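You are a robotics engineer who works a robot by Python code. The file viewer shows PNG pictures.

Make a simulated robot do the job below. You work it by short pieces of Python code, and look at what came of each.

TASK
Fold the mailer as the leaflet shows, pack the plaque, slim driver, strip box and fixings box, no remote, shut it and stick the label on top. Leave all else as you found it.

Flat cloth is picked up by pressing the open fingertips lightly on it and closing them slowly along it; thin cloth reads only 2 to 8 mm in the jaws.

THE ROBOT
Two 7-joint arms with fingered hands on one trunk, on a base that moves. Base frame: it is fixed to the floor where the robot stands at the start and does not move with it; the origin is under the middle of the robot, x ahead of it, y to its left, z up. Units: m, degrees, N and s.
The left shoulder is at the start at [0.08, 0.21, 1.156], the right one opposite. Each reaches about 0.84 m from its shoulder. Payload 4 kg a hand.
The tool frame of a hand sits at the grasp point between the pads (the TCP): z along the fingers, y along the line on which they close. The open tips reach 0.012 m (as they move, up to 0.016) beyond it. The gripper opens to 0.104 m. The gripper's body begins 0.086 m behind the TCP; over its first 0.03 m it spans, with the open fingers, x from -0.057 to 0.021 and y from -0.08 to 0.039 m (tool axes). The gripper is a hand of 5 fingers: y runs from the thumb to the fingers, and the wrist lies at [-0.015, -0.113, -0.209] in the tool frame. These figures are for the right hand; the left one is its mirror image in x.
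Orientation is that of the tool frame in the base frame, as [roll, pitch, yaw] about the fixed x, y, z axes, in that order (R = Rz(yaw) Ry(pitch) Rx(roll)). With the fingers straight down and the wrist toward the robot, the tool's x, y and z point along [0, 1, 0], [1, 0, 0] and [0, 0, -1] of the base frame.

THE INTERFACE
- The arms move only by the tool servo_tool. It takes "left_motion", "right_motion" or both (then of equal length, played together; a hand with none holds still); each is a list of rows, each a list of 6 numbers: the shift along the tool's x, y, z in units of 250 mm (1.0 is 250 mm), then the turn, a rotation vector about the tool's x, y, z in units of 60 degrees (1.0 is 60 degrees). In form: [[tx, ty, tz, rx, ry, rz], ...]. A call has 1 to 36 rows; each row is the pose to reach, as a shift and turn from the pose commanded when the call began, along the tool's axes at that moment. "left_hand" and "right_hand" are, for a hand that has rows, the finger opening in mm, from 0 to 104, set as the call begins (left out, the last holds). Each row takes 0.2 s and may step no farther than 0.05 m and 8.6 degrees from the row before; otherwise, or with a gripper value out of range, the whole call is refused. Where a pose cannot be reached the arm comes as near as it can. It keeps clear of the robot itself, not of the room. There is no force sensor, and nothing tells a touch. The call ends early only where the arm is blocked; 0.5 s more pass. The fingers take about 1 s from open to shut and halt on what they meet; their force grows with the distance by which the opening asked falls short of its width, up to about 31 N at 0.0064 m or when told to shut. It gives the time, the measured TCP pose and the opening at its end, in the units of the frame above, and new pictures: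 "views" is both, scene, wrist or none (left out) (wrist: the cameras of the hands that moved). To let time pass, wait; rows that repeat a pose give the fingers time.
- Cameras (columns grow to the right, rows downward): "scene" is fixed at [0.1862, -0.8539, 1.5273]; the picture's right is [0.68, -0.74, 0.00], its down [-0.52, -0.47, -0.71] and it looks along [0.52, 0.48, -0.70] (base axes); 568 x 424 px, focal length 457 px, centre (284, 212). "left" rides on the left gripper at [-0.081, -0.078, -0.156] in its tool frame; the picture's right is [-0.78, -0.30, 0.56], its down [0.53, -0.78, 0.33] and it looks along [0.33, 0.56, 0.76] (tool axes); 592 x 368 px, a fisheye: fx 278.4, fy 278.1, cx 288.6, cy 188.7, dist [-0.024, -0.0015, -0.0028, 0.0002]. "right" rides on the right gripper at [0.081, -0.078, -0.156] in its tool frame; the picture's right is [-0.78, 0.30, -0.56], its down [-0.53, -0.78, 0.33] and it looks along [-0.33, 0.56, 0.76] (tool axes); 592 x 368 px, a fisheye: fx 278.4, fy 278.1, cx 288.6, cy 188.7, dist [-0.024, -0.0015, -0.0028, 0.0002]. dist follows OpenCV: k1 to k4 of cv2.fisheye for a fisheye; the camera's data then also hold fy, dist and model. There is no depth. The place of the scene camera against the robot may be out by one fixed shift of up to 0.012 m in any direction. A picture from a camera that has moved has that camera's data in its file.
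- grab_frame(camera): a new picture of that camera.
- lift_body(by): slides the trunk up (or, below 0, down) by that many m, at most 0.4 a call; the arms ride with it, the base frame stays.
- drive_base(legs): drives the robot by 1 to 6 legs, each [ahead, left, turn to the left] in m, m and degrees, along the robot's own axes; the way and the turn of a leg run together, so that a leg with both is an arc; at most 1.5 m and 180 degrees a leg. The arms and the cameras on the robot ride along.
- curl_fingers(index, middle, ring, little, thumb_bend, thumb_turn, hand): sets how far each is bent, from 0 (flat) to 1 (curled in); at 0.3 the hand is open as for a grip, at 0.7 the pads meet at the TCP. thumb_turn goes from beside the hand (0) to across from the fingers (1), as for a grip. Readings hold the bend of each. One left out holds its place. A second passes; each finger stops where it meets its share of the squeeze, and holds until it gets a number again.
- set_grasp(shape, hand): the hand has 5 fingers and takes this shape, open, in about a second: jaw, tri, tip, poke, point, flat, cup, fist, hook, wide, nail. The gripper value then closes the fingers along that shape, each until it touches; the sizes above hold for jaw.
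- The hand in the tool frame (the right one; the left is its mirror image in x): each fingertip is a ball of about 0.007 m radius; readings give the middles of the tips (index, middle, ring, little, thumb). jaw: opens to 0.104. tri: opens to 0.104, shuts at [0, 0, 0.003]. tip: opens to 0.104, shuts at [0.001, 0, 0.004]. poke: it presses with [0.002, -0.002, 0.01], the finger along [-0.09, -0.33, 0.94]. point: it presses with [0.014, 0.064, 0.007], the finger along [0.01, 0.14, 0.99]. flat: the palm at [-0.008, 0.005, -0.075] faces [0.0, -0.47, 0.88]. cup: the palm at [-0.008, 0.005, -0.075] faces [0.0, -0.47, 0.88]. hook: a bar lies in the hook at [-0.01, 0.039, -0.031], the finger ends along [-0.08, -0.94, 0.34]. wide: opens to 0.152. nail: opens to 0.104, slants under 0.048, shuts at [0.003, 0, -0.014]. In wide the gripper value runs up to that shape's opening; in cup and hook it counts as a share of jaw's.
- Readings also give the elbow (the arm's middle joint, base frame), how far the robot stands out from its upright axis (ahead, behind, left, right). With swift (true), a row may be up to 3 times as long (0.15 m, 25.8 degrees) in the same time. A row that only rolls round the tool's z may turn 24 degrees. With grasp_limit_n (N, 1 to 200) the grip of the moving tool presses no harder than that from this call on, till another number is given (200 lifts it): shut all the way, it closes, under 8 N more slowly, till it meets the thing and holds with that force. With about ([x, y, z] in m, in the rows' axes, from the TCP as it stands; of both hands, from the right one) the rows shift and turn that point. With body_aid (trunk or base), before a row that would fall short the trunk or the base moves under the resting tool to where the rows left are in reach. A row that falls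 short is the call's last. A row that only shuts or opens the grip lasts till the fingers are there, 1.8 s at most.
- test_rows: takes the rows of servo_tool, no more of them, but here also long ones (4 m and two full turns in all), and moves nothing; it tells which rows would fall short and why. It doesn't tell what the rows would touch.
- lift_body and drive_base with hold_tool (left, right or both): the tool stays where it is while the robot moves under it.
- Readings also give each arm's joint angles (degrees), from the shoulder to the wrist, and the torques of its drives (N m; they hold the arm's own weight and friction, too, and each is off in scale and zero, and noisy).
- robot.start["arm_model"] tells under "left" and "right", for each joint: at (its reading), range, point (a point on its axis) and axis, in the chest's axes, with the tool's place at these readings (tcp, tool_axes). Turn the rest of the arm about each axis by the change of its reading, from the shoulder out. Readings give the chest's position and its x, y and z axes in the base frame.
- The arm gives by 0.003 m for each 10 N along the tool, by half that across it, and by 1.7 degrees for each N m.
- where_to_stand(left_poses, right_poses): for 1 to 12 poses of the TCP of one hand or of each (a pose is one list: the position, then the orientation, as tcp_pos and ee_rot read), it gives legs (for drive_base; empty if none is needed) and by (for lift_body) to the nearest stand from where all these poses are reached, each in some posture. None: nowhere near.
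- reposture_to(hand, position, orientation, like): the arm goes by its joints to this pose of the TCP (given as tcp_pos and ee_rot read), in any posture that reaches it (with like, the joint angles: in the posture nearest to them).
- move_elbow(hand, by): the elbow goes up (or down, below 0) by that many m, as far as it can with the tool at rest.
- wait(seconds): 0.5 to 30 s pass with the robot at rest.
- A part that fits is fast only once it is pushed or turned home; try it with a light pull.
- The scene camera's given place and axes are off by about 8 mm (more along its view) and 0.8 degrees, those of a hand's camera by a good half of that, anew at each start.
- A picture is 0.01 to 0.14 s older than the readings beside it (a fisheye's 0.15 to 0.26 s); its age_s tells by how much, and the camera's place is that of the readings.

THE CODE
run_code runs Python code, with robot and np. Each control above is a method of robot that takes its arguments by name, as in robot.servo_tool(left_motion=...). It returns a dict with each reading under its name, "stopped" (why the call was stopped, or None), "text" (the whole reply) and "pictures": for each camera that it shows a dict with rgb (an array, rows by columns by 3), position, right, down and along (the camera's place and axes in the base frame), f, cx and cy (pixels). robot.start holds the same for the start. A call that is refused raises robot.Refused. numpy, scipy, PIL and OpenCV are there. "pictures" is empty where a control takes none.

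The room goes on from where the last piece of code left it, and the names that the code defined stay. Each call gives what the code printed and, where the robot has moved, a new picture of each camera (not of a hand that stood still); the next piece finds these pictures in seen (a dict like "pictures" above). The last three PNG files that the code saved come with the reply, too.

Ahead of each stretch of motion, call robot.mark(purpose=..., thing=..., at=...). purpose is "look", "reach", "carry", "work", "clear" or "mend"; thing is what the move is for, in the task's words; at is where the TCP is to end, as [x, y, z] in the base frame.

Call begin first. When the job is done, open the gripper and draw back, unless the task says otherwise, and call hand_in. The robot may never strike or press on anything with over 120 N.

Request:
begin()

```text
The code runs in /workdir/runs/start0.
time: 0.0
left_tcp_pos: [0.4269, -0.0285, 0.9912]
left_ee_rot: [-179.9, -0.1, 89.9]
left_grip_width: 0.1038
left_shape: jaw
left_bend: [0.3, 0.3, 0.3, 0.3, 0.3, 0.97]
left_fingertips: [[-0.0062, 0.0582, 0.0033], [0.0111, 0.059, 0.0039], [0.0279, 0.0604, 0.0005], [0.0434, 0.0559, -0.0188], [-0.0001, -0.0588, 0.0014]]
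left_joint angles: [-55.4, 45.6, 14.2, 107.0, -38.4, -115.2, 14.6]
left_joint torques: [0.51, 8.71, -1.54, 1.71, -0.3, 0.68, -0.03]
left_elbow: [0.1918, 0.043, 0.932]
right_tcp_pos: [0.3718, -0.3547, 0.9963]
right_ee_rot: [-179.9, 0.0, 90.0]
right_grip_width: 0.1033
right_shape: jaw
right_bend: [0.3, 0.3, 0.3, 0.3, 0.3, 0.97]
right_fingertips: [[0.0059, 0.0584, 0.0029], [-0.0113, 0.0589, 0.0042], [-0.0284, 0.0597, 0.0003], [-0.0421, 0.0567, -0.0192], [0.0003, -0.059, 0.0021]]
right_joint angles: [73.2, 46.5, -34.8, 125.1, 54.5, -115.3, 5.8]
right_joint torques: [0.5, 8.12, 1.8, 1.46, -0.09, 0.89, 0.02]
right_elbow: [0.1303, -0.4105, 0.9394]
trunk travel left (down, up): [-0.531, 0.309]
robot x, y, heading: [-0.0007, -0.0014, 0.6]
stands out: [0.503, 0.27, 0.3, 0.486]
chest position: [0.0019, -0.0016, 1.1549]
chest axes: [[1.0, 0.0, -0.0019], [0.0, 1.0, 0.0015], [0.0019, -0.0015, 1.0]]
at 0 s; pictures: scene, right, left
```

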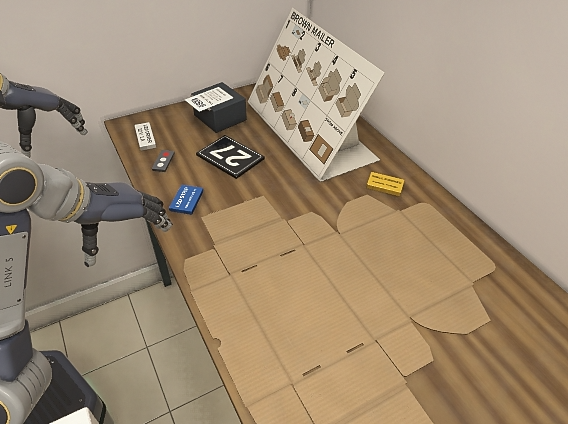

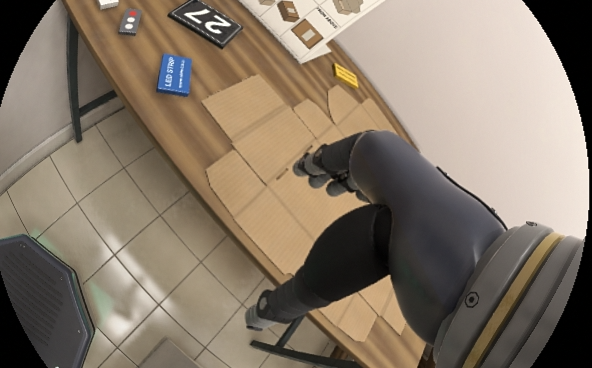

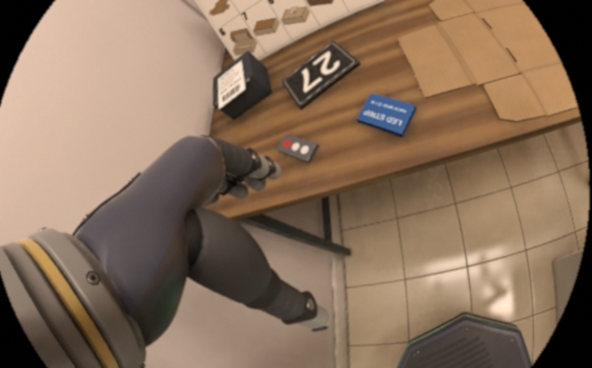

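```python
from PIL import Image
import cv2, json
st=robot.start
print(st.keys())
print(st['arm_model'])
for k,v in st['pictures'].items():
    print(k,{a:(b if a!='rgb' else b.shape) for a,b in v.items()})
im=st['pictures']['scene']['rgb']
Image.fromarray(im[0:200,230:410]).resize((1080,1200),Image.LANCZOS).save('a.png')
Image.fromarray(im).resize((568*3,424*3),Image.LANCZOS).save('b.png')
print([m for m in dir(robot) if not m.startswith('_')])
```

```text
dict_keys(['stopped', 'text', 'time', 'left_tcp_pos', 'left_ee_rot', 'left_grip_width', 'left_shape', 'left_bend', 'left_fingertips', 'left_joint angles', 'left_joint torques', 'left_elbow', 'right_tcp_pos', 'right_ee_rot', 'right_grip_width', 'right_shape', 'right_bend', 'right_fingertips', 'right_joint angles', 'right_joint torques', 'right_elbow', 'trunk travel left (down, up)', 'robot x, y, heading', 'stands out', 'chest position', 'chest axes', 'pictures', 'arm_model'])
{'left': {'at': [-55.4, 45.63, 14.2, 107.02, -38.37, -115.2, 14.64], 'range': [[-107.0, 107.0], [-66.0, 124.0], [-147.0, 147.0], [2.0, 147.0], [-164.0, 164.0], [-115.0, 115.0], [-172.0, 172.0]], 'point': [[0.0777, 0.2119, 0.0699], [0.0779, 0.2118, -0.0001], [0.1145, 0.1587, -0.0629], [0.1883, 0.0433, -0.2233], [0.2194, 0.0352, -0.1306], [0.3093, -0.0111, 0.0466], [0.3516, -0.0112, -0.0092]], 'axis': [[-0.0019, 0.0015, 1.0], [-0.8231, -0.5679, -0.0007], [-0.4072, 0.5895, 0.6976], [-0.7009, -0.6914, 0.1751], [-0.4407, 0.2269, -0.8685], [-0.2014, -0.9679, -0.1506], [-0.6039, 0.0016, 0.7971]], 'slides': [False, False, False, False, False, False, False], 'tcp': [0.4233, -0.0265, -0.1623], 'tool_axes': [[0.0, 1.0, -0.0021], [1.0, 0.0, 0.0026], [0.0026, -0.0021, -1.0]]}, 'right': {'at': [73.24, 46.55, -34.82, 125.05, 54.47, -115.3, 5.77], 'range': [[-107.0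, 107.0], [-66.0, 124.0], [-147.0, 147.0], [2.0, 147.0], [-164.0, 164.0], [-115.0, 115.0], [-172.0, 172.0]], 'point': [[0.0777, -0.2081, 0.0706], [0.0779, -0.2082, 0.0006], [0.0968, -0.2709, -0.0612], [0.1269, -0.4096, -0.2173], [0.1594, -0.385, -0.1281], [0.253, -0.366, 0.0522], [0.2953, -0.3662, -0.0036]], 'axis': [[0.0019, -0.0015, -1.0], [-0.9575, -0.2884, -0.0013], [0.2106, -0.6961, -0.6863], [-0.6736, -0.6122, 0.4142], [0.459, 0.0928, 0.8836], [0.08, -0.9948, 0.0629], [0.6038, -0.0019, -0.7971]], 'slides': [False, False, False, False, False, False, False], 'tcp': [0.367, -0.3515, -0.1568], 'tool_axes': [[0.0002, 1.0, -0.0022], [1.0, -0.0002, 0.0025], [0.0025, -0.0022, -1.0]]}}
scene {'position': array([ 0.1862, -0.8539,  1.5273]), 'right': array([ 0.675 , -0.7378,  0.    ]), 'down': array([-0.5188, -0.4746, -0.711 ]), 'along': array([ 0.5246,  0.4799, -0.7032]), 'f': 456.6, 'cx': 284.0, 'cy': 212.0, 'age_s': 0.071, 'rgb': (424, 568, 3)}
right {'position': array([ 0.2937, -0.273 ,  1.1538]), 'right': array([ 0.2966, -0.7772,  0.555 ]), 'down': array([-0.7772, -0.5341, -0.3326]), 'along': array([ 0.555 , -0.3328, -0.7624]), 'f': 278.4, 'cx': 288.6, 'cy': 188.7, 'fy': 278.1, 'dist': array([-0.024 , -0.0015, -0.0028,  0.0002]), 'model': 'fisheye', 'age_s': 0.235, 'rgb': (368, 592, 3)}
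left {'position': array([ 0.3492, -0.1118,  1.1466]), 'right': array([-0.2967, -0.7761, -0.5564]), 'down': array([-0.778 ,  0.5344, -0.3304]), 'along': array([ 0.5538,  0.3349, -0.7623]), 'f': 278.4, 'cx': 288.6, 'cy': 188.7, 'fy': 278.1, 'dist': array([-0.024 , -0.0015, -0.0028,  0.0002]), 'model': 'fisheye', 'age_s': 0.217, 'rgb': (368, 592, 3)}
['Refused', 'start']
at 0 s; pictures: a.png, b.png
```

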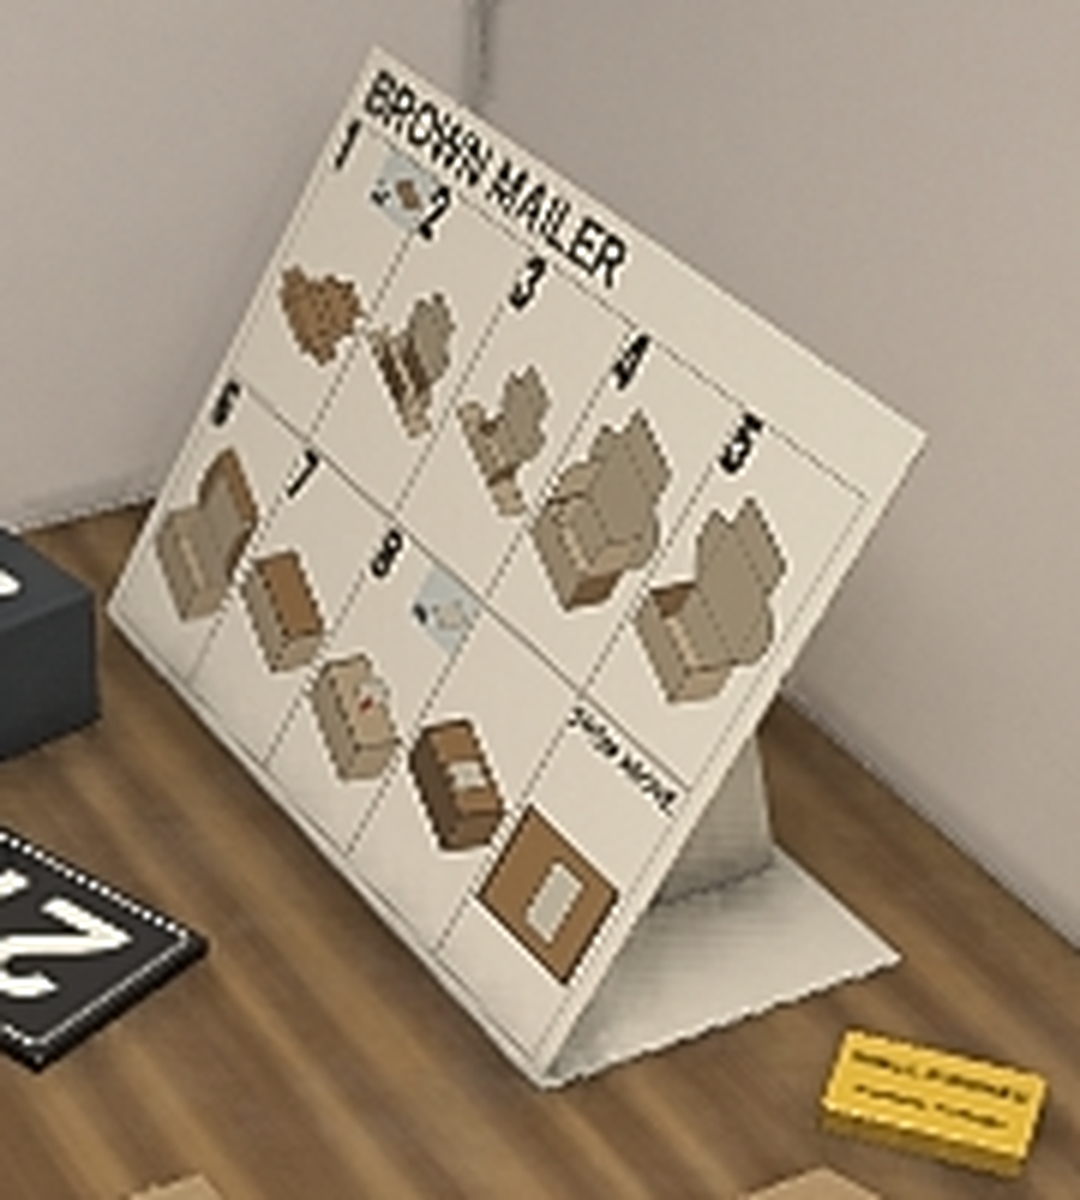

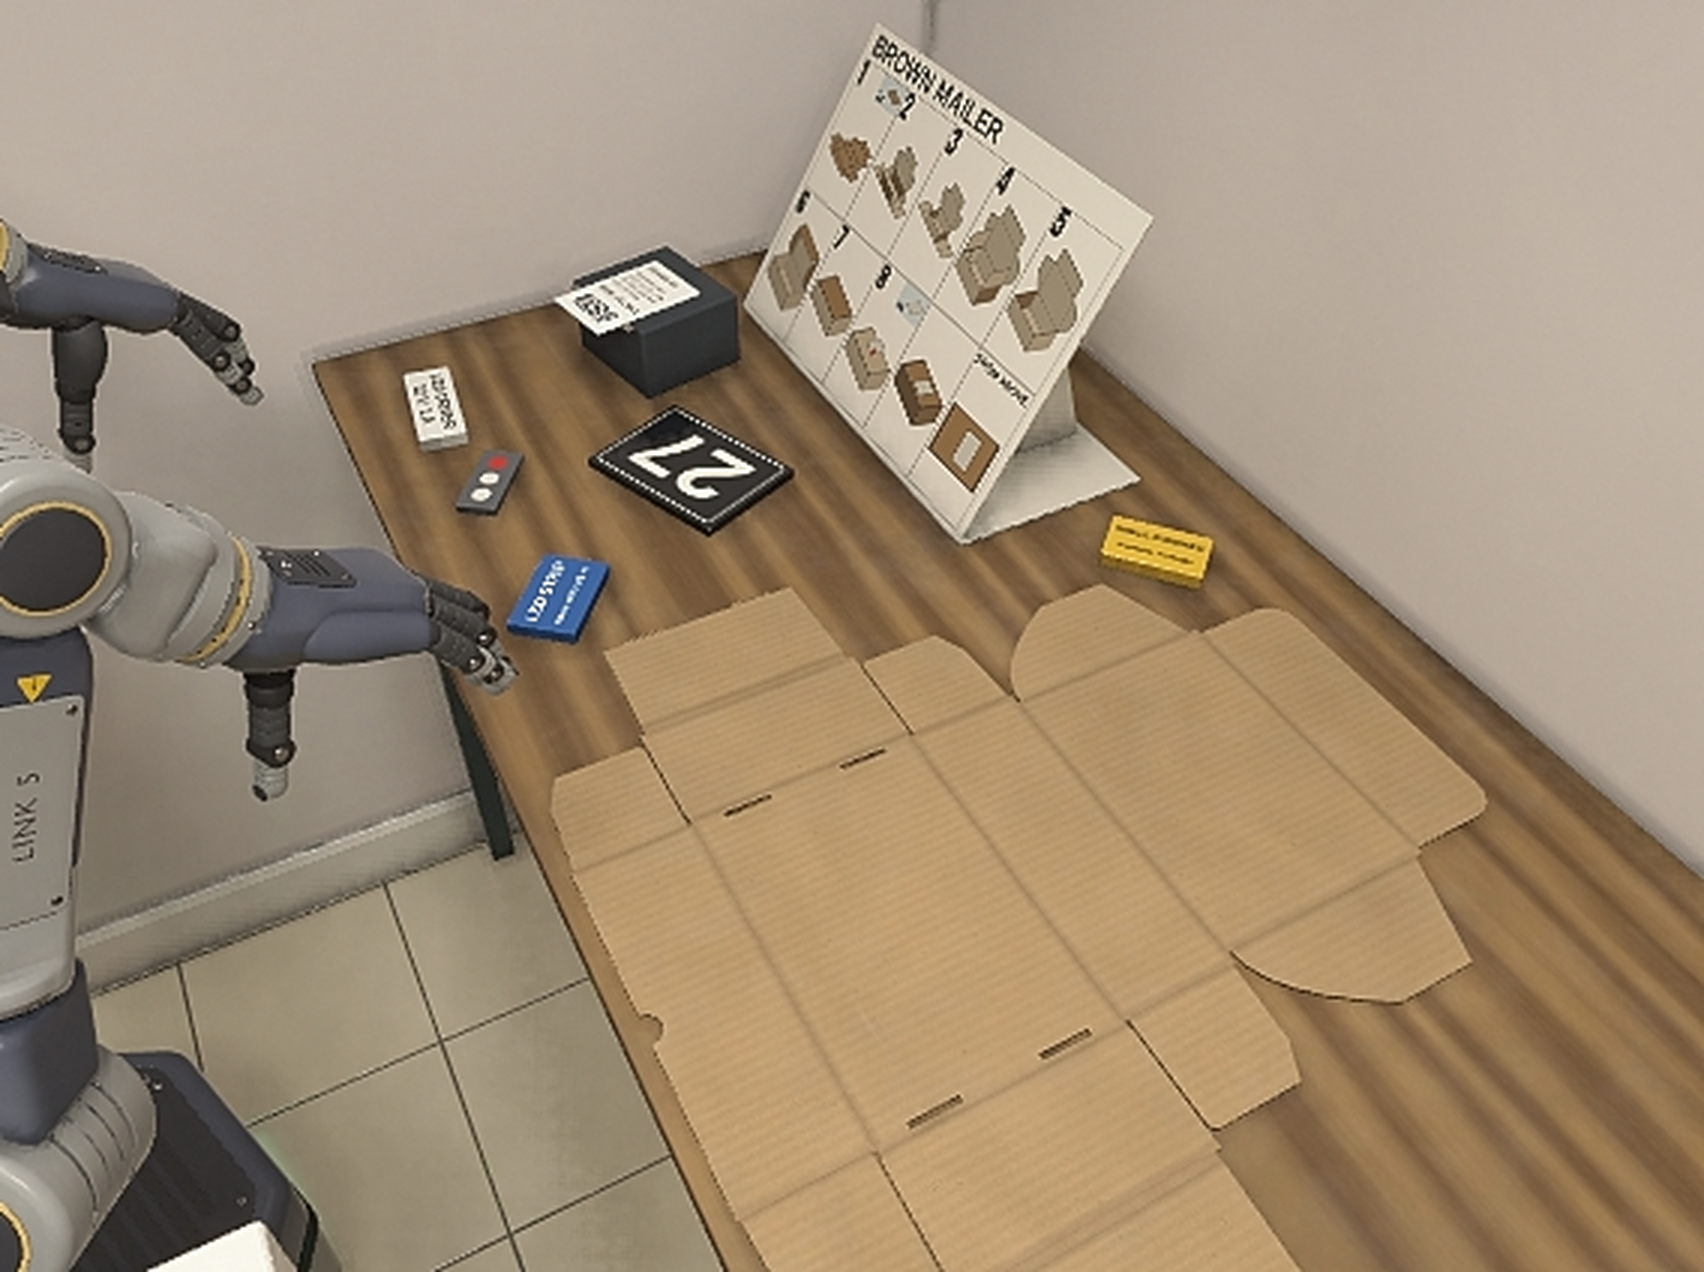

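```python
from scipy.spatial.transform import Rotation as Rot
def Rcam(c): return np.array([c['right'],c['down'],c['along']]).T
def proj(c,P):
    P=np.atleast_2d(np.array(P,float)); q=(P-c['position'])@Rcam(c)
    if c.get('model')=='fisheye':
        r=np.hypot(q[:,0],q[:,1]); th=np.arctan2(r,q[:,2]); k=c['dist']
        td=th*(1+k[0]*th**2+k[1]*th**4+k[2]*th**6+k[3]*th**8)
        s=td/np.maximum(r,1e-9)
        return np.c_[c['cx']+c['f']*q[:,0]*s, c['cy']+c['fy']*q[:,1]*s]
    return np.c_[c['cx']+c['f']*q[:,0]/q[:,2], c['cy']+c['f']*q[:,1]/q[:,2]]
def ray(c,uv):
    u,v=uv
    if c.get('model')=='fisheye':
        x=(u-c['cx'])/c['f']; y=(v-c['cy'])/c['fy']; td=np.hypot(x,y); th=td; k=c['dist']
        for i in range(20): th=td/(1+k[0]*th**2+k[1]*th**4+k[2]*th**6+k[3]*th**8)
        d=np.array([x/max(td,1e-9)*np.sin(th),y/max(td,1e-9)*np.sin(th),np.cos(th)])
    else:
        d=np.array([(u-c['cx'])/c['f'],(v-c['cy'])/c['f'],1]); d/=np.linalg.norm(d)
    return Rcam(c)@d
def onz(c,uv,z):
    d=ray(c,uv); return c['position']+d*(z-c['position'][2])/d[2]
def tri(*obs):
    A=np.zeros((3,3)); b=np.zeros(3)
    for c,uv in obs:
        d=ray(c,uv); M=np.eye(3)-np.outer(d,d); A+=M; b+=M@c['position']
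    p=np.linalg.solve(A,b)
    return p,[float(np.linalg.norm(np.cross(p-c['position'],ray(c,uv)))) for c,uv in obs]
def avg(cam,n=6):
    ims=[]
    for i in range(n):
        r=robot.grab_frame(camera=cam); c=r['pictures'][cam]; ims.append(c['rgb'].astype(float))
    c=dict(c); c['rgb']=np.clip(np.mean(ims,0),0,255).astype(np.uint8); return c
def rect(c,z,x0,x1,y0,y1,res=0.001,grid=0.05):
    # top view: image up = +x, image left = +y
    xs=np.arange(x1,x0,-res); ys=np.arange(y1,y0,-res)
    X,Y=np.meshgrid(xs,ys,indexing='ij')
    uv=proj(c,np.c_[X.ravel(),Y.ravel(),np.full(X.size,z)]).astype(np.float32)
    im=cv2.remap(c['rgb'],uv[:,0].reshape(X.shape),uv[:,1].reshape(X.shape),cv2.INTER_CUBIC)
    im=np.ascontiguousarray(im)
    if grid:
        for x in np.arange(np.ceil(x0/grid)*grid,x1,grid):
            i=int(round((x1-x)/res)); cv2.line(im,(0,i),(8,i),(255,0,0),1); cv2.putText(im,f'{x:.2f}',(10,i+4),0,0.4,(255,0,0),1)
            for y in np.arange(np.ceil(y0/grid)*grid,y1,grid):
                j=int(round((y1-y)/res)); cv2.drawMarker(im,(j,i),(0,0,255),cv2.MARKER_CROSS,5,1)
        for y in np.arange(np.ceil(y0/grid)*grid,y1,grid):
            j=int(round((y1-y)/res)); cv2.line(im,(j,0),(j,8),(255,0,0),1); cv2.putText(im,f'{y:.2f}',(j-18,20),0,0.4,(255,0,0),1)
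    return im
def save(im,n): Image.fromarray(im).save(n)
def crop(c,u0,v0,u1,v1,s,n,ticks=True):
    im=np.array(Image.fromarray(c['rgb'][v0:v1,u0:u1]).resize(((u1-u0)*s,(v1-v0)*s),Image.BICUBIC))
    if ticks:
        st_=20 if (u1-u0)>120 else 10
        for u in range((u0//st_+1)*st_,u1,st_):
            j=int((u-u0+.5)*s); cv2.line(im,(j,0),(j,8),(255,0,0),1); cv2.putText(im,str(u),(j-12,20),0,0.4,(255,0,0),1)
        for v in range((v0//st_+1)*st_,v1,st_):
            i=int((v-v0+.5)*s); cv2.line(im,(0,i),(8,i),(255,0,0),1); cv2.putText(im,str(v),(10,i+4),0,0.4,(255,0,0),1)
    save(im,n)
np.set_printoptions(precision=4,suppress=True,linewidth=160)
S0=avg('scene'); R0=avg('right'); L0=avg('left')
crop(R0,80,0,430,368,4,'a.png'); crop(L0,190,0,592,230,4,'b.png'); crop(S0,90,60,420,330,4,'c.png')
```

```text
at 0 s; pictures: a.png, b.png, c.png
```

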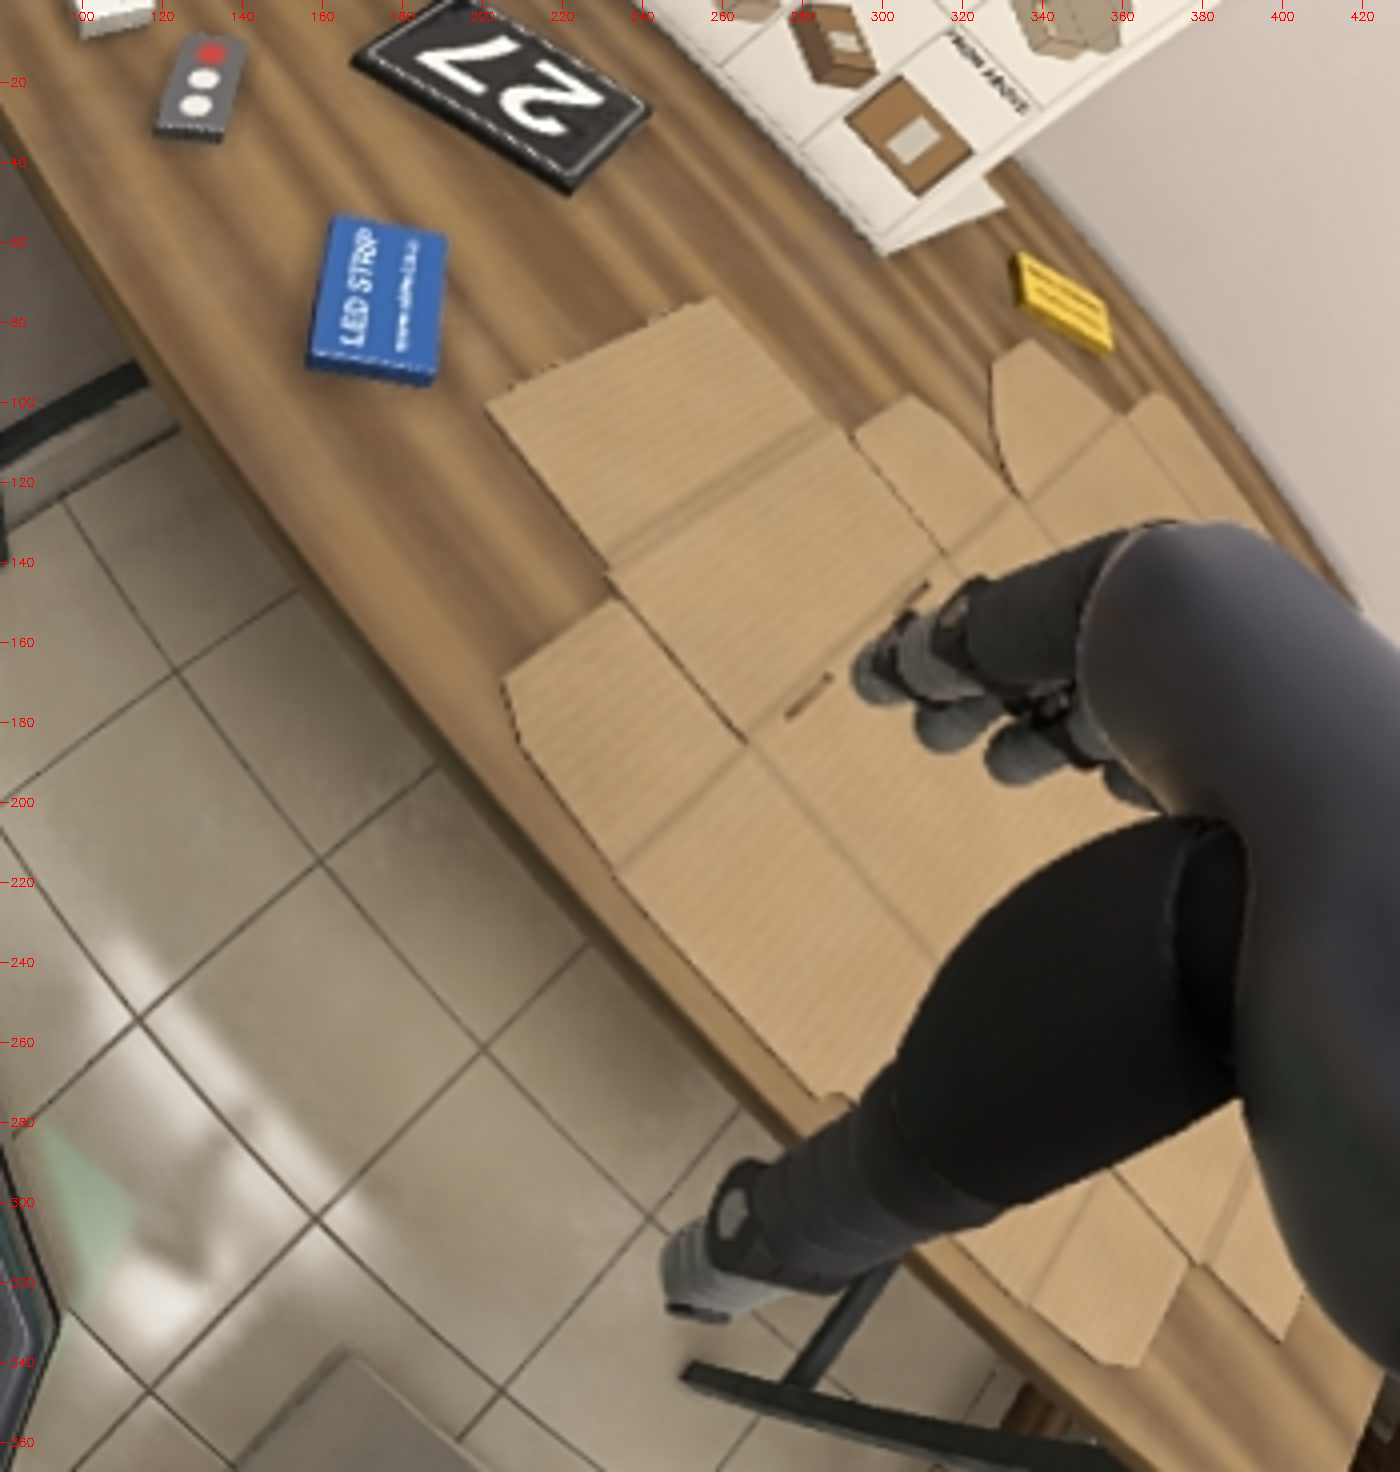

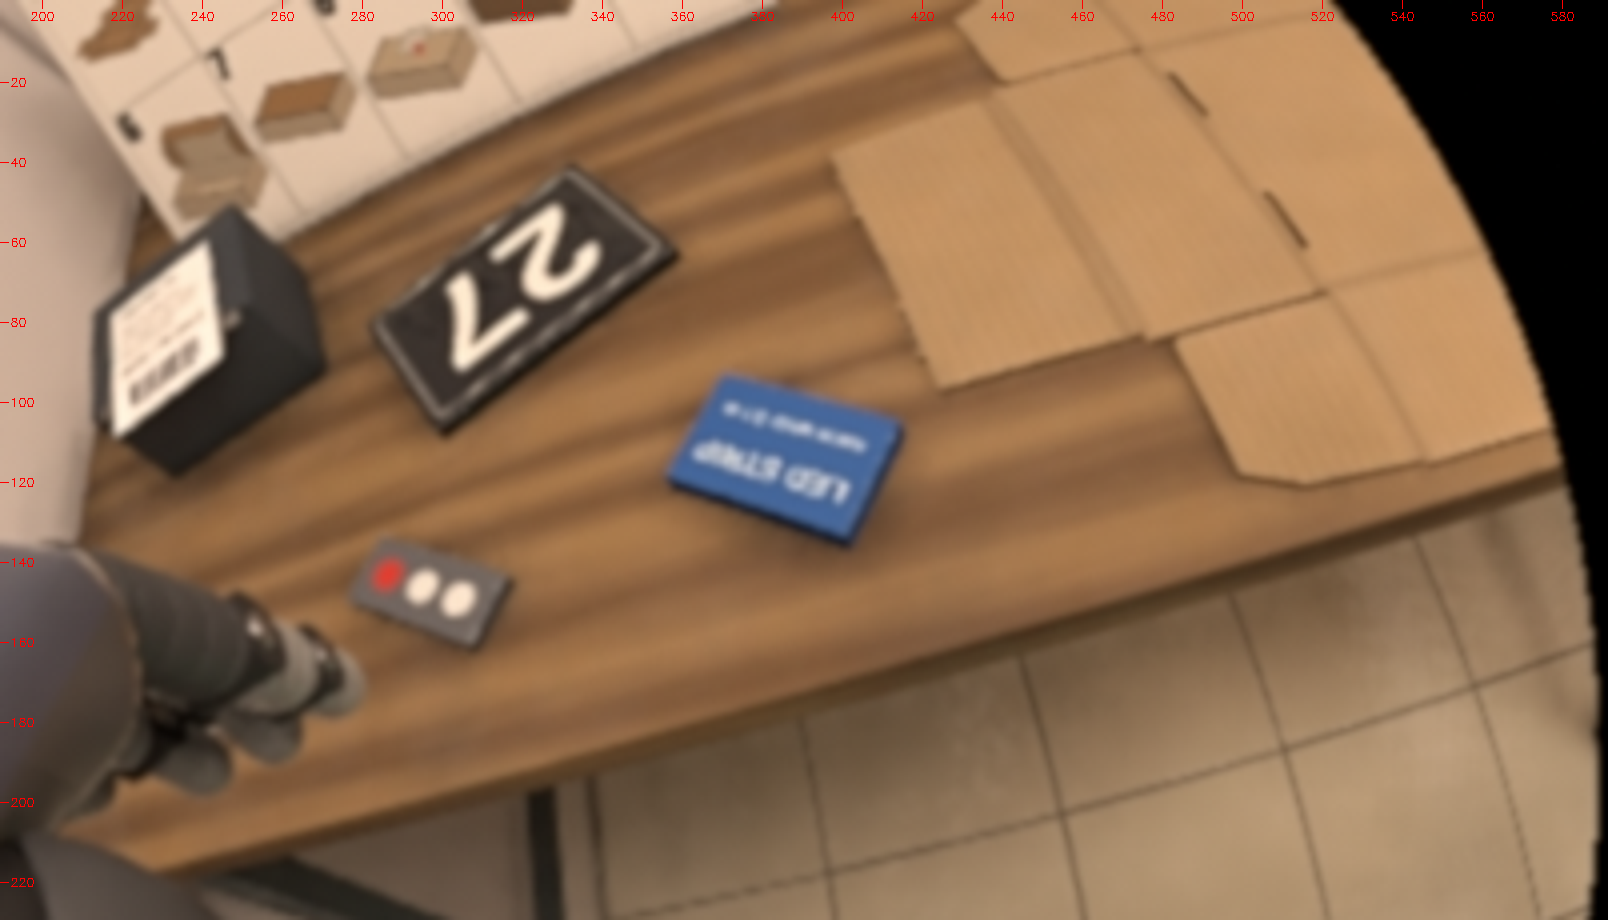

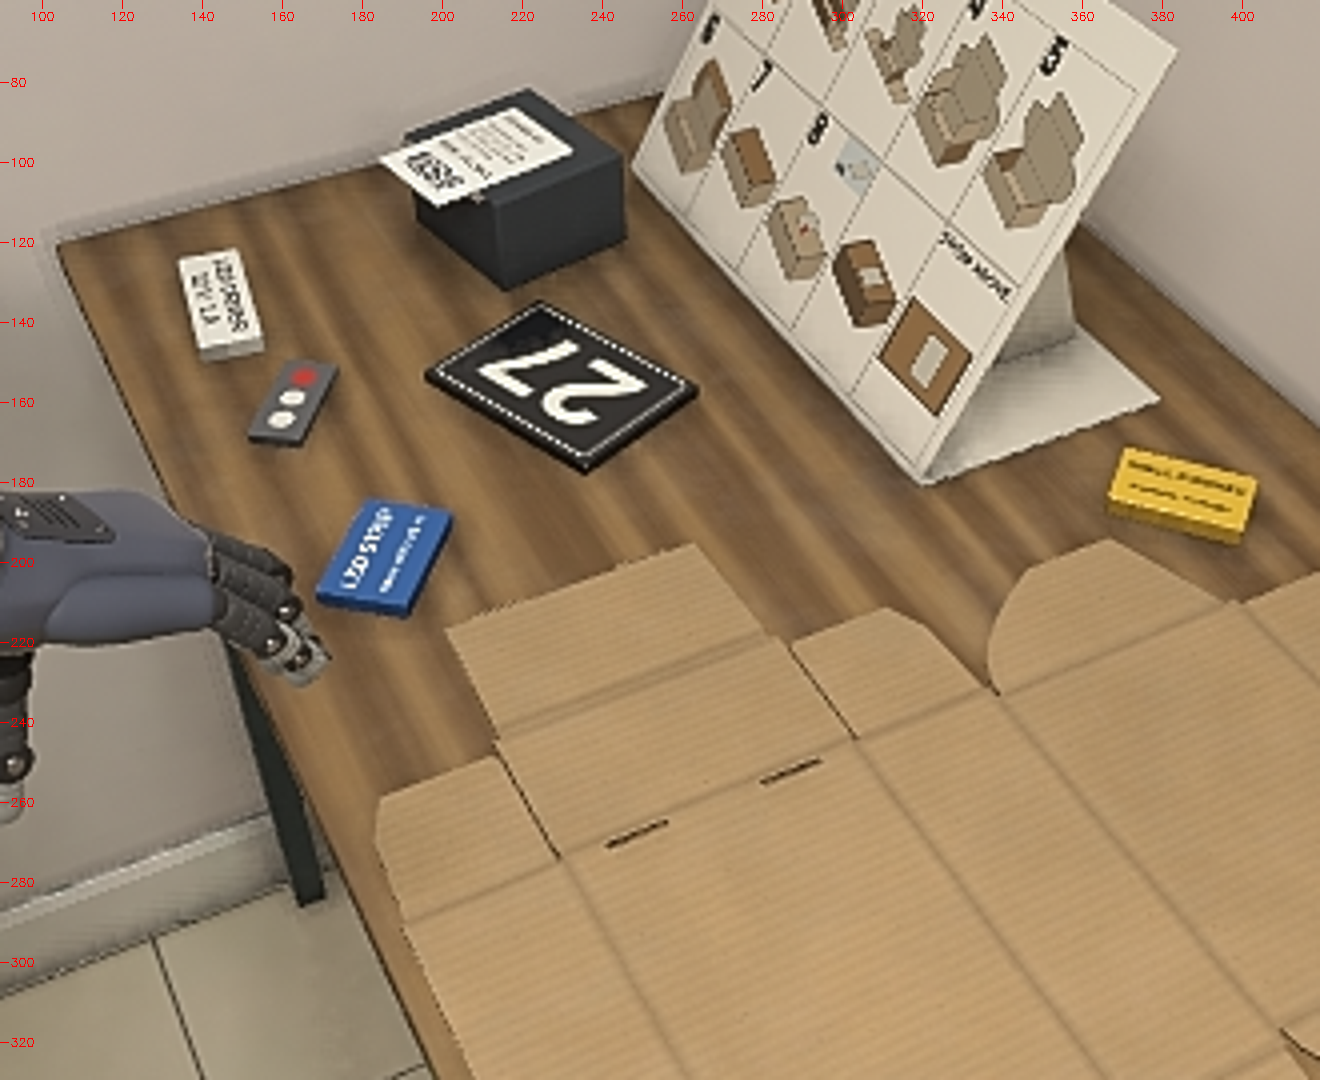

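```python
fS=lambda p:(90+p[0]/4-.5,60+p[1]/4-.5); fR=lambda p:(80+p[0]/4-.5,p[1]/4-.5); fL=lambda p:(190+p[0]/4-.5,p[1]/4-.5)
pts={'A':((560,858),(748,743),(1326,291)),'B':((857,738),(948,555),(1140,49)),'C':((446,630),(486,404),(942,391)),'D':((695,543),(714,296),(833,152)),'E':((381,797),(503,679),(1240,476)),'F':((306,377),(211,54),(387,575)),'G':((888,607),(912,396),(955,18))}
for k,(s,r,l) in pts.items():
    print(k,tri((S0,fS(s)),(R0,fR(r)),(L0,fL(l))),tri((R0,fR(r)),(L0,fL(l)))[0],tri((S0,fS(s)),(L0,fL(l)))[0],tri((S0,fS(s)),(R0,fR(r)))[0])
```

```text
A (array([ 0.5344, -0.3905,  0.7935]), [0.004903900770498847, 0.002046288742431178, 0.0032561391344416634]) [ 0.5394 -0.3929  0.79  ] [ 0.5339 -0.3899  0.7924] [ 0.5318 -0.3912  0.795 ]
B (array([ 0.6969, -0.447 ,  0.7935]), [0.005385885839405943, 0.00264024480733088, 0.0029827432980380998]) [ 0.703  -0.4493  0.7913] [ 0.6964 -0.4469  0.792 ] [ 0.6943 -0.4477  0.7943]
C (array([ 0.5987, -0.2244,  0.7954]), [0.004158420646517992, 0.0025377569207369216, 0.0017982740082603092]) [ 0.6012 -0.2242  0.7956] [ 0.5982 -0.2242  0.7939] [ 0.5965 -0.2259  0.7972]
D (array([ 0.7459, -0.2763,  0.7957]), [0.004658234285619881, 0.002312575567473453, 0.0024177073965860963]) [ 0.7456 -0.2752  0.7988] [ 0.7455 -0.2768  0.7947] [ 0.7449 -0.2765  0.795 ]
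E (array([ 0.4974, -0.2933,  0.7936]), [0.003829004360302023, 0.0016896356434753816, 0.0024008741870137646]) [ 0.5005 -0.2941  0.7916] [ 0.4969 -0.2929  0.7928] [ 0.4953 -0.2943  0.7953]
F (array([0.6789, 0.0098, 0.8061]), [0.0022945841099762717, 0.0007759237465391051, 0.0015511107941566064]) [0.6801 0.0105 0.8064] [0.6791 0.0102 0.8052] [0.6765 0.0073 0.8077]
G (array([ 0.7841, -0.3948,  0.7943]), [0.0055362295653127655, 0.001773919944449698, 0.003794862418616319]) [ 0.7901 -0.3959  0.7931] [ 0.7838 -0.3948  0.7934] [ 0.7817 -0.3955  0.7941]
at 0 s; pictures: none, as the robot has not moved
```

```python
save(rect(S0,0.794,0.25,1.25,-1.05,0.3,res=0.001),'a.png')
save(rect(R0,0.794,0.25,1.25,-1.05,0.3,res=0.001),'b.png')
save(rect(L0,0.794,0.25,1.25,-1.05,0.3,res=0.001),'c.png')
```

```text
at 0 s; pictures: a.png, b.png, c.png
```

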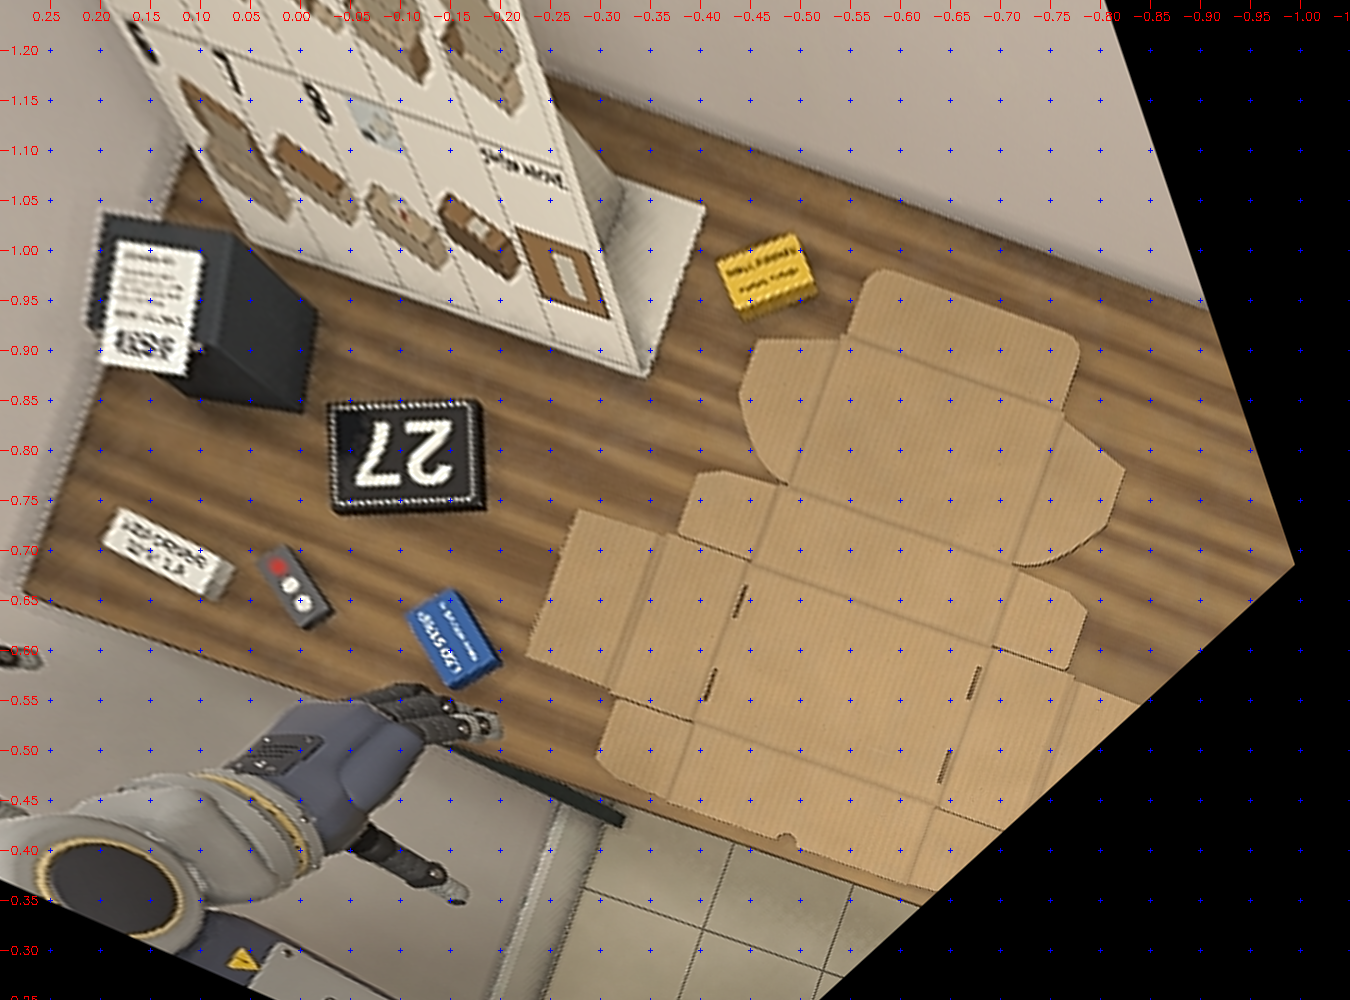

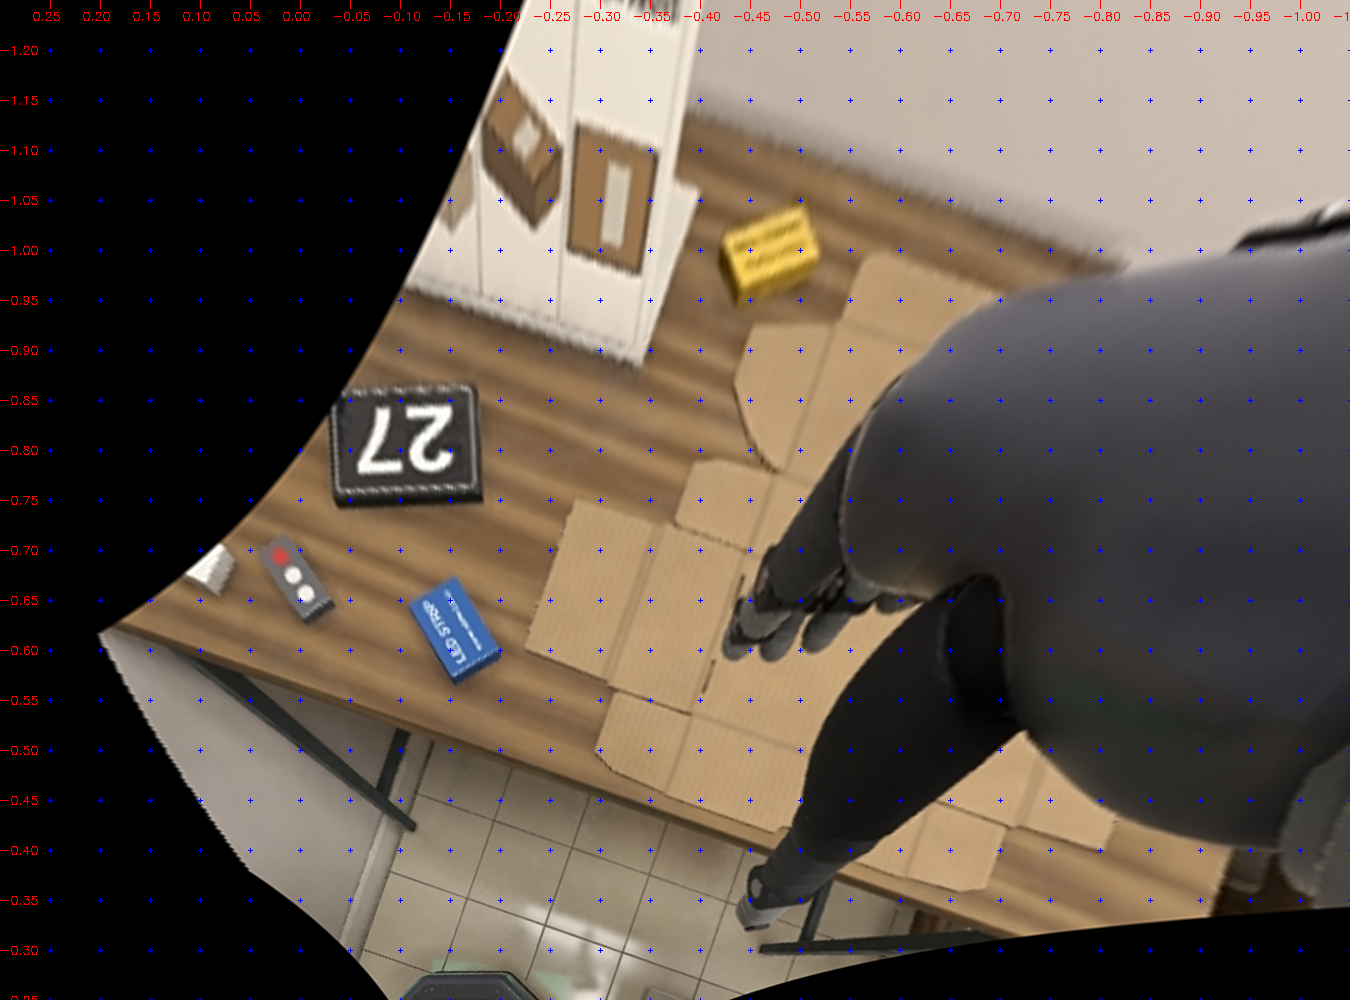

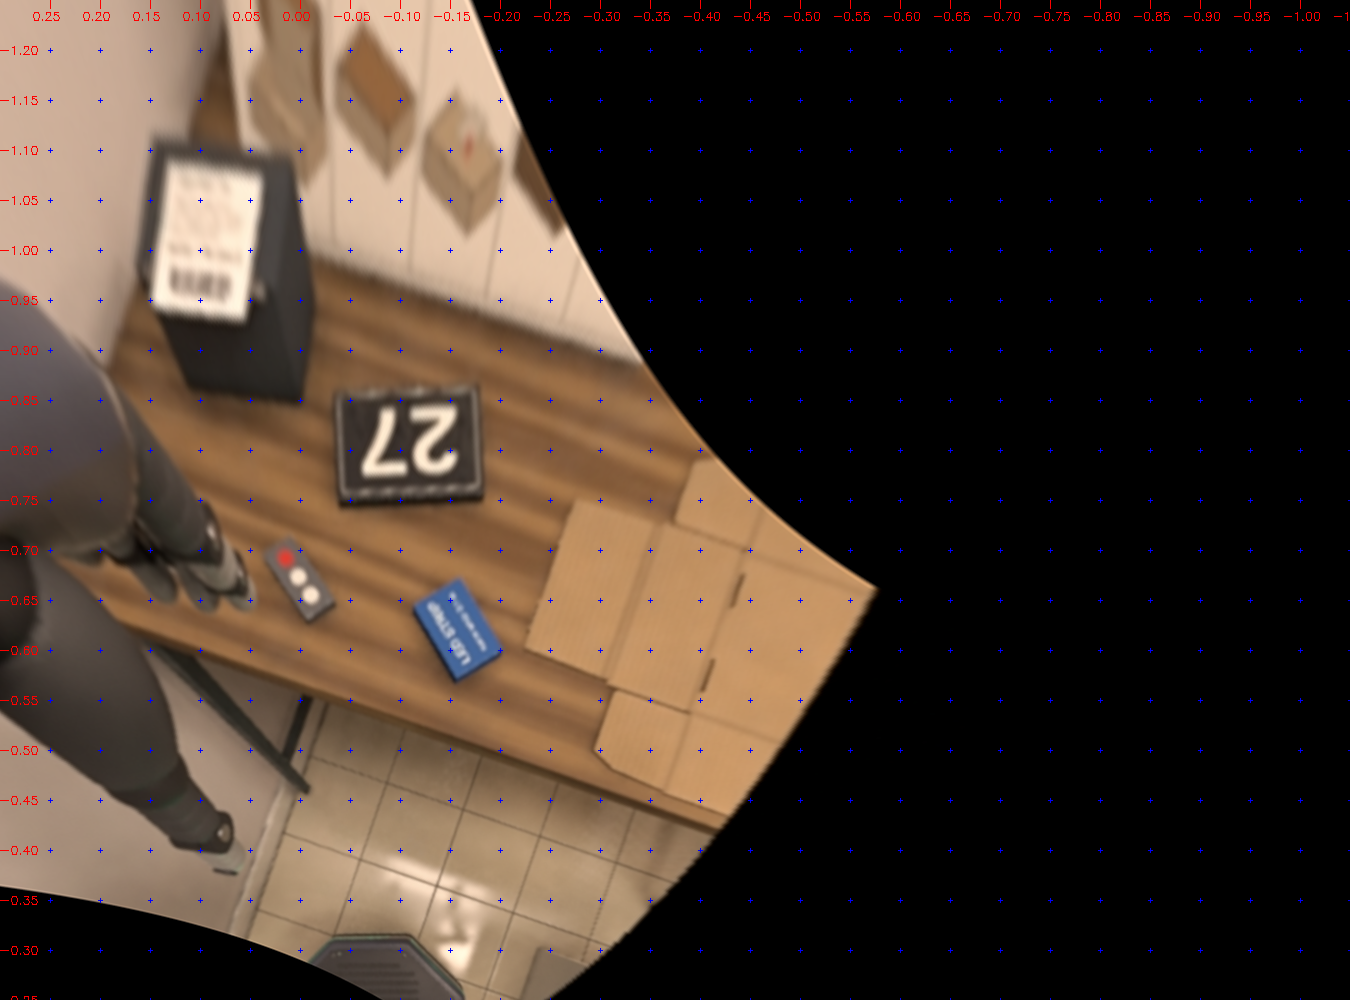

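```python
S0=avg('scene',16)
src=np.float32([[230+375/6-.5,45/6-.5],[230+928/6-.5,435/6-.5],[230+545/6-.5,1085/6-.5],[230+108/6-.5,612/6-.5]])
dst=np.float32([[0,0],[1500,0],[1500,1060],[0,1060]])
H=cv2.getPerspectiveTransform(src,dst)
save(cv2.warpPerspective(S0['rgb'],H,(1500,1060),flags=cv2.INTER_LANCZOS4),'a.png')
```

```text
at 0 s; pictures: a.png
```

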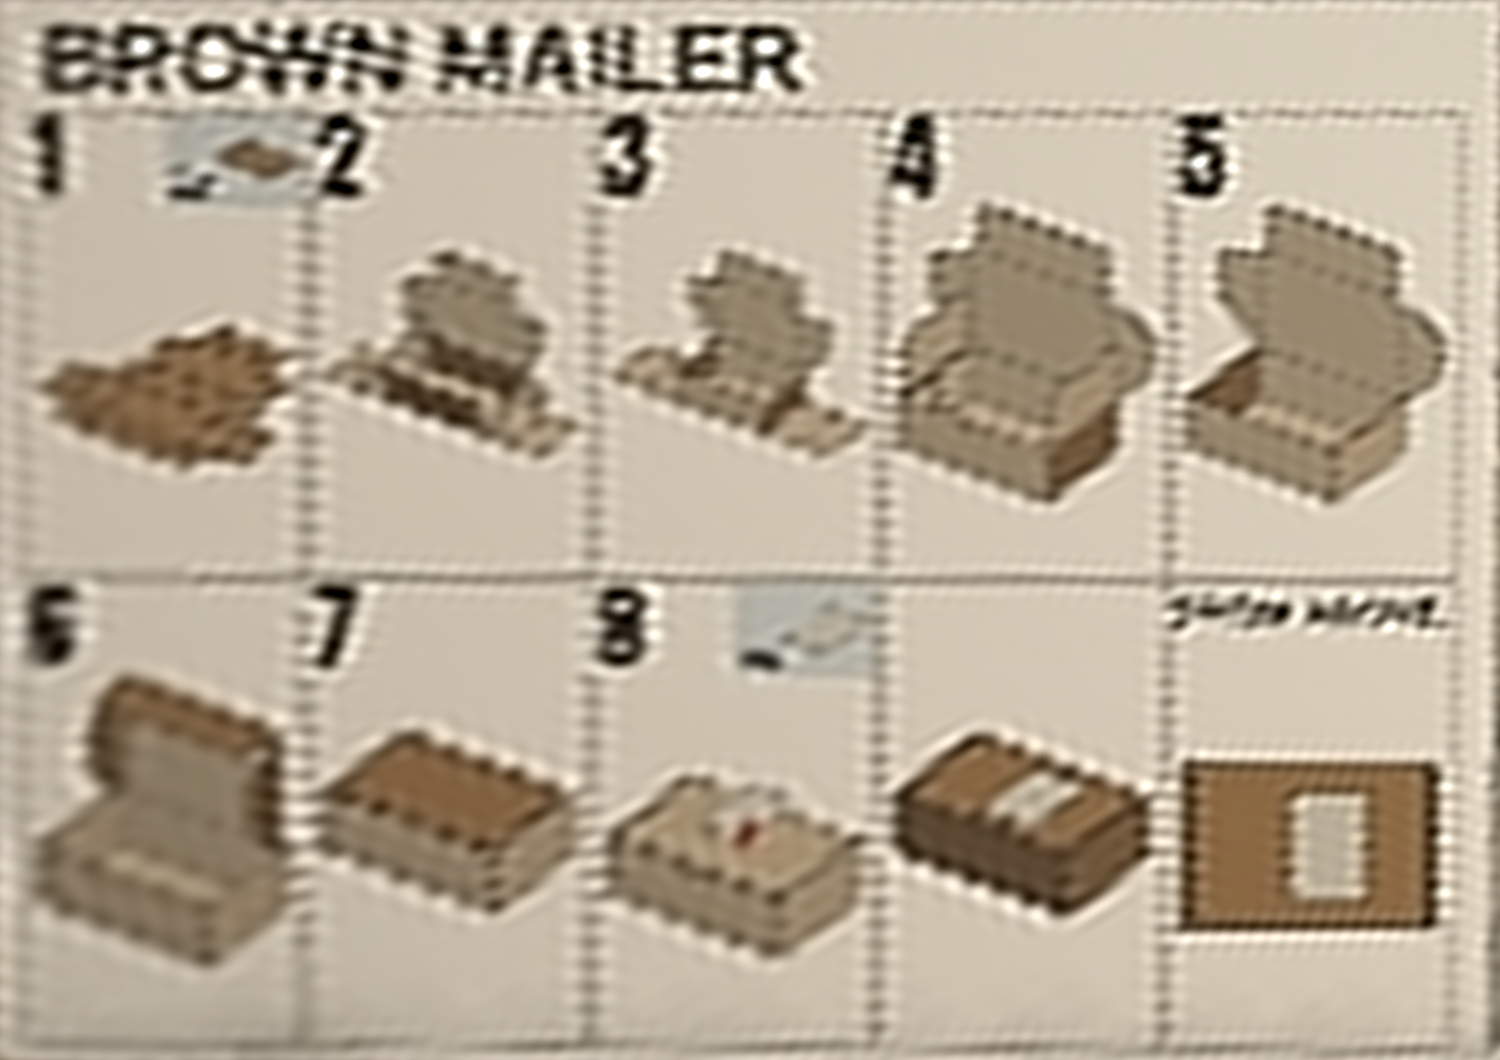

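```python
save(np.hstack([rect(R0,0.0,-0.7,1.1,-1.5,0.6,res=0.003,grid=0.2),rect(L0,0.0,-0.7,1.1,-1.5,0.6,res=0.003,grid=0.2)]),'a.png')
crop(S0,0,280,260,424,5,'b.png')
save(np.hstack([np.array(Image.fromarray(R0['rgb']).resize((888,552))),np.array(Image.fromarray(L0['rgb']).resize((888,552)))]),'c.png')
for z in (0,0.3,0.5,0.8,1.0,1.2): print(z,onz(S0,(85,407),z),onz(R0,(166,337),z),onz(L0,(555,255),z))
```

```text
0 [0.1996 0.0544 0.    ] [ 0.1949 -0.5106  0.    ] [ 0.21   -0.5487  0.    ]
0.3 [ 0.197 -0.124  0.3  ] [ 0.2206 -0.4488  0.3   ] [ 0.2464 -0.4344  0.3   ]
0.5 [ 0.1952 -0.243   0.5   ] [ 0.2377 -0.4076  0.5   ] [ 0.2707 -0.3582  0.5   ]
0.8 [ 0.1926 -0.4214  0.8   ] [ 0.2634 -0.3458  0.8   ] [ 0.3071 -0.2439  0.8   ]
1.0 [ 0.1908 -0.5403  1.    ] [ 0.2805 -0.3047  1.    ] [ 0.3314 -0.1677  1.    ]
1.2 [ 0.1891 -0.6593  1.2   ] [ 0.2977 -0.2635  1.2   ] [ 0.3557 -0.0915  1.2   ]
at 0 s; pictures: a.png, b.png, c.png
```

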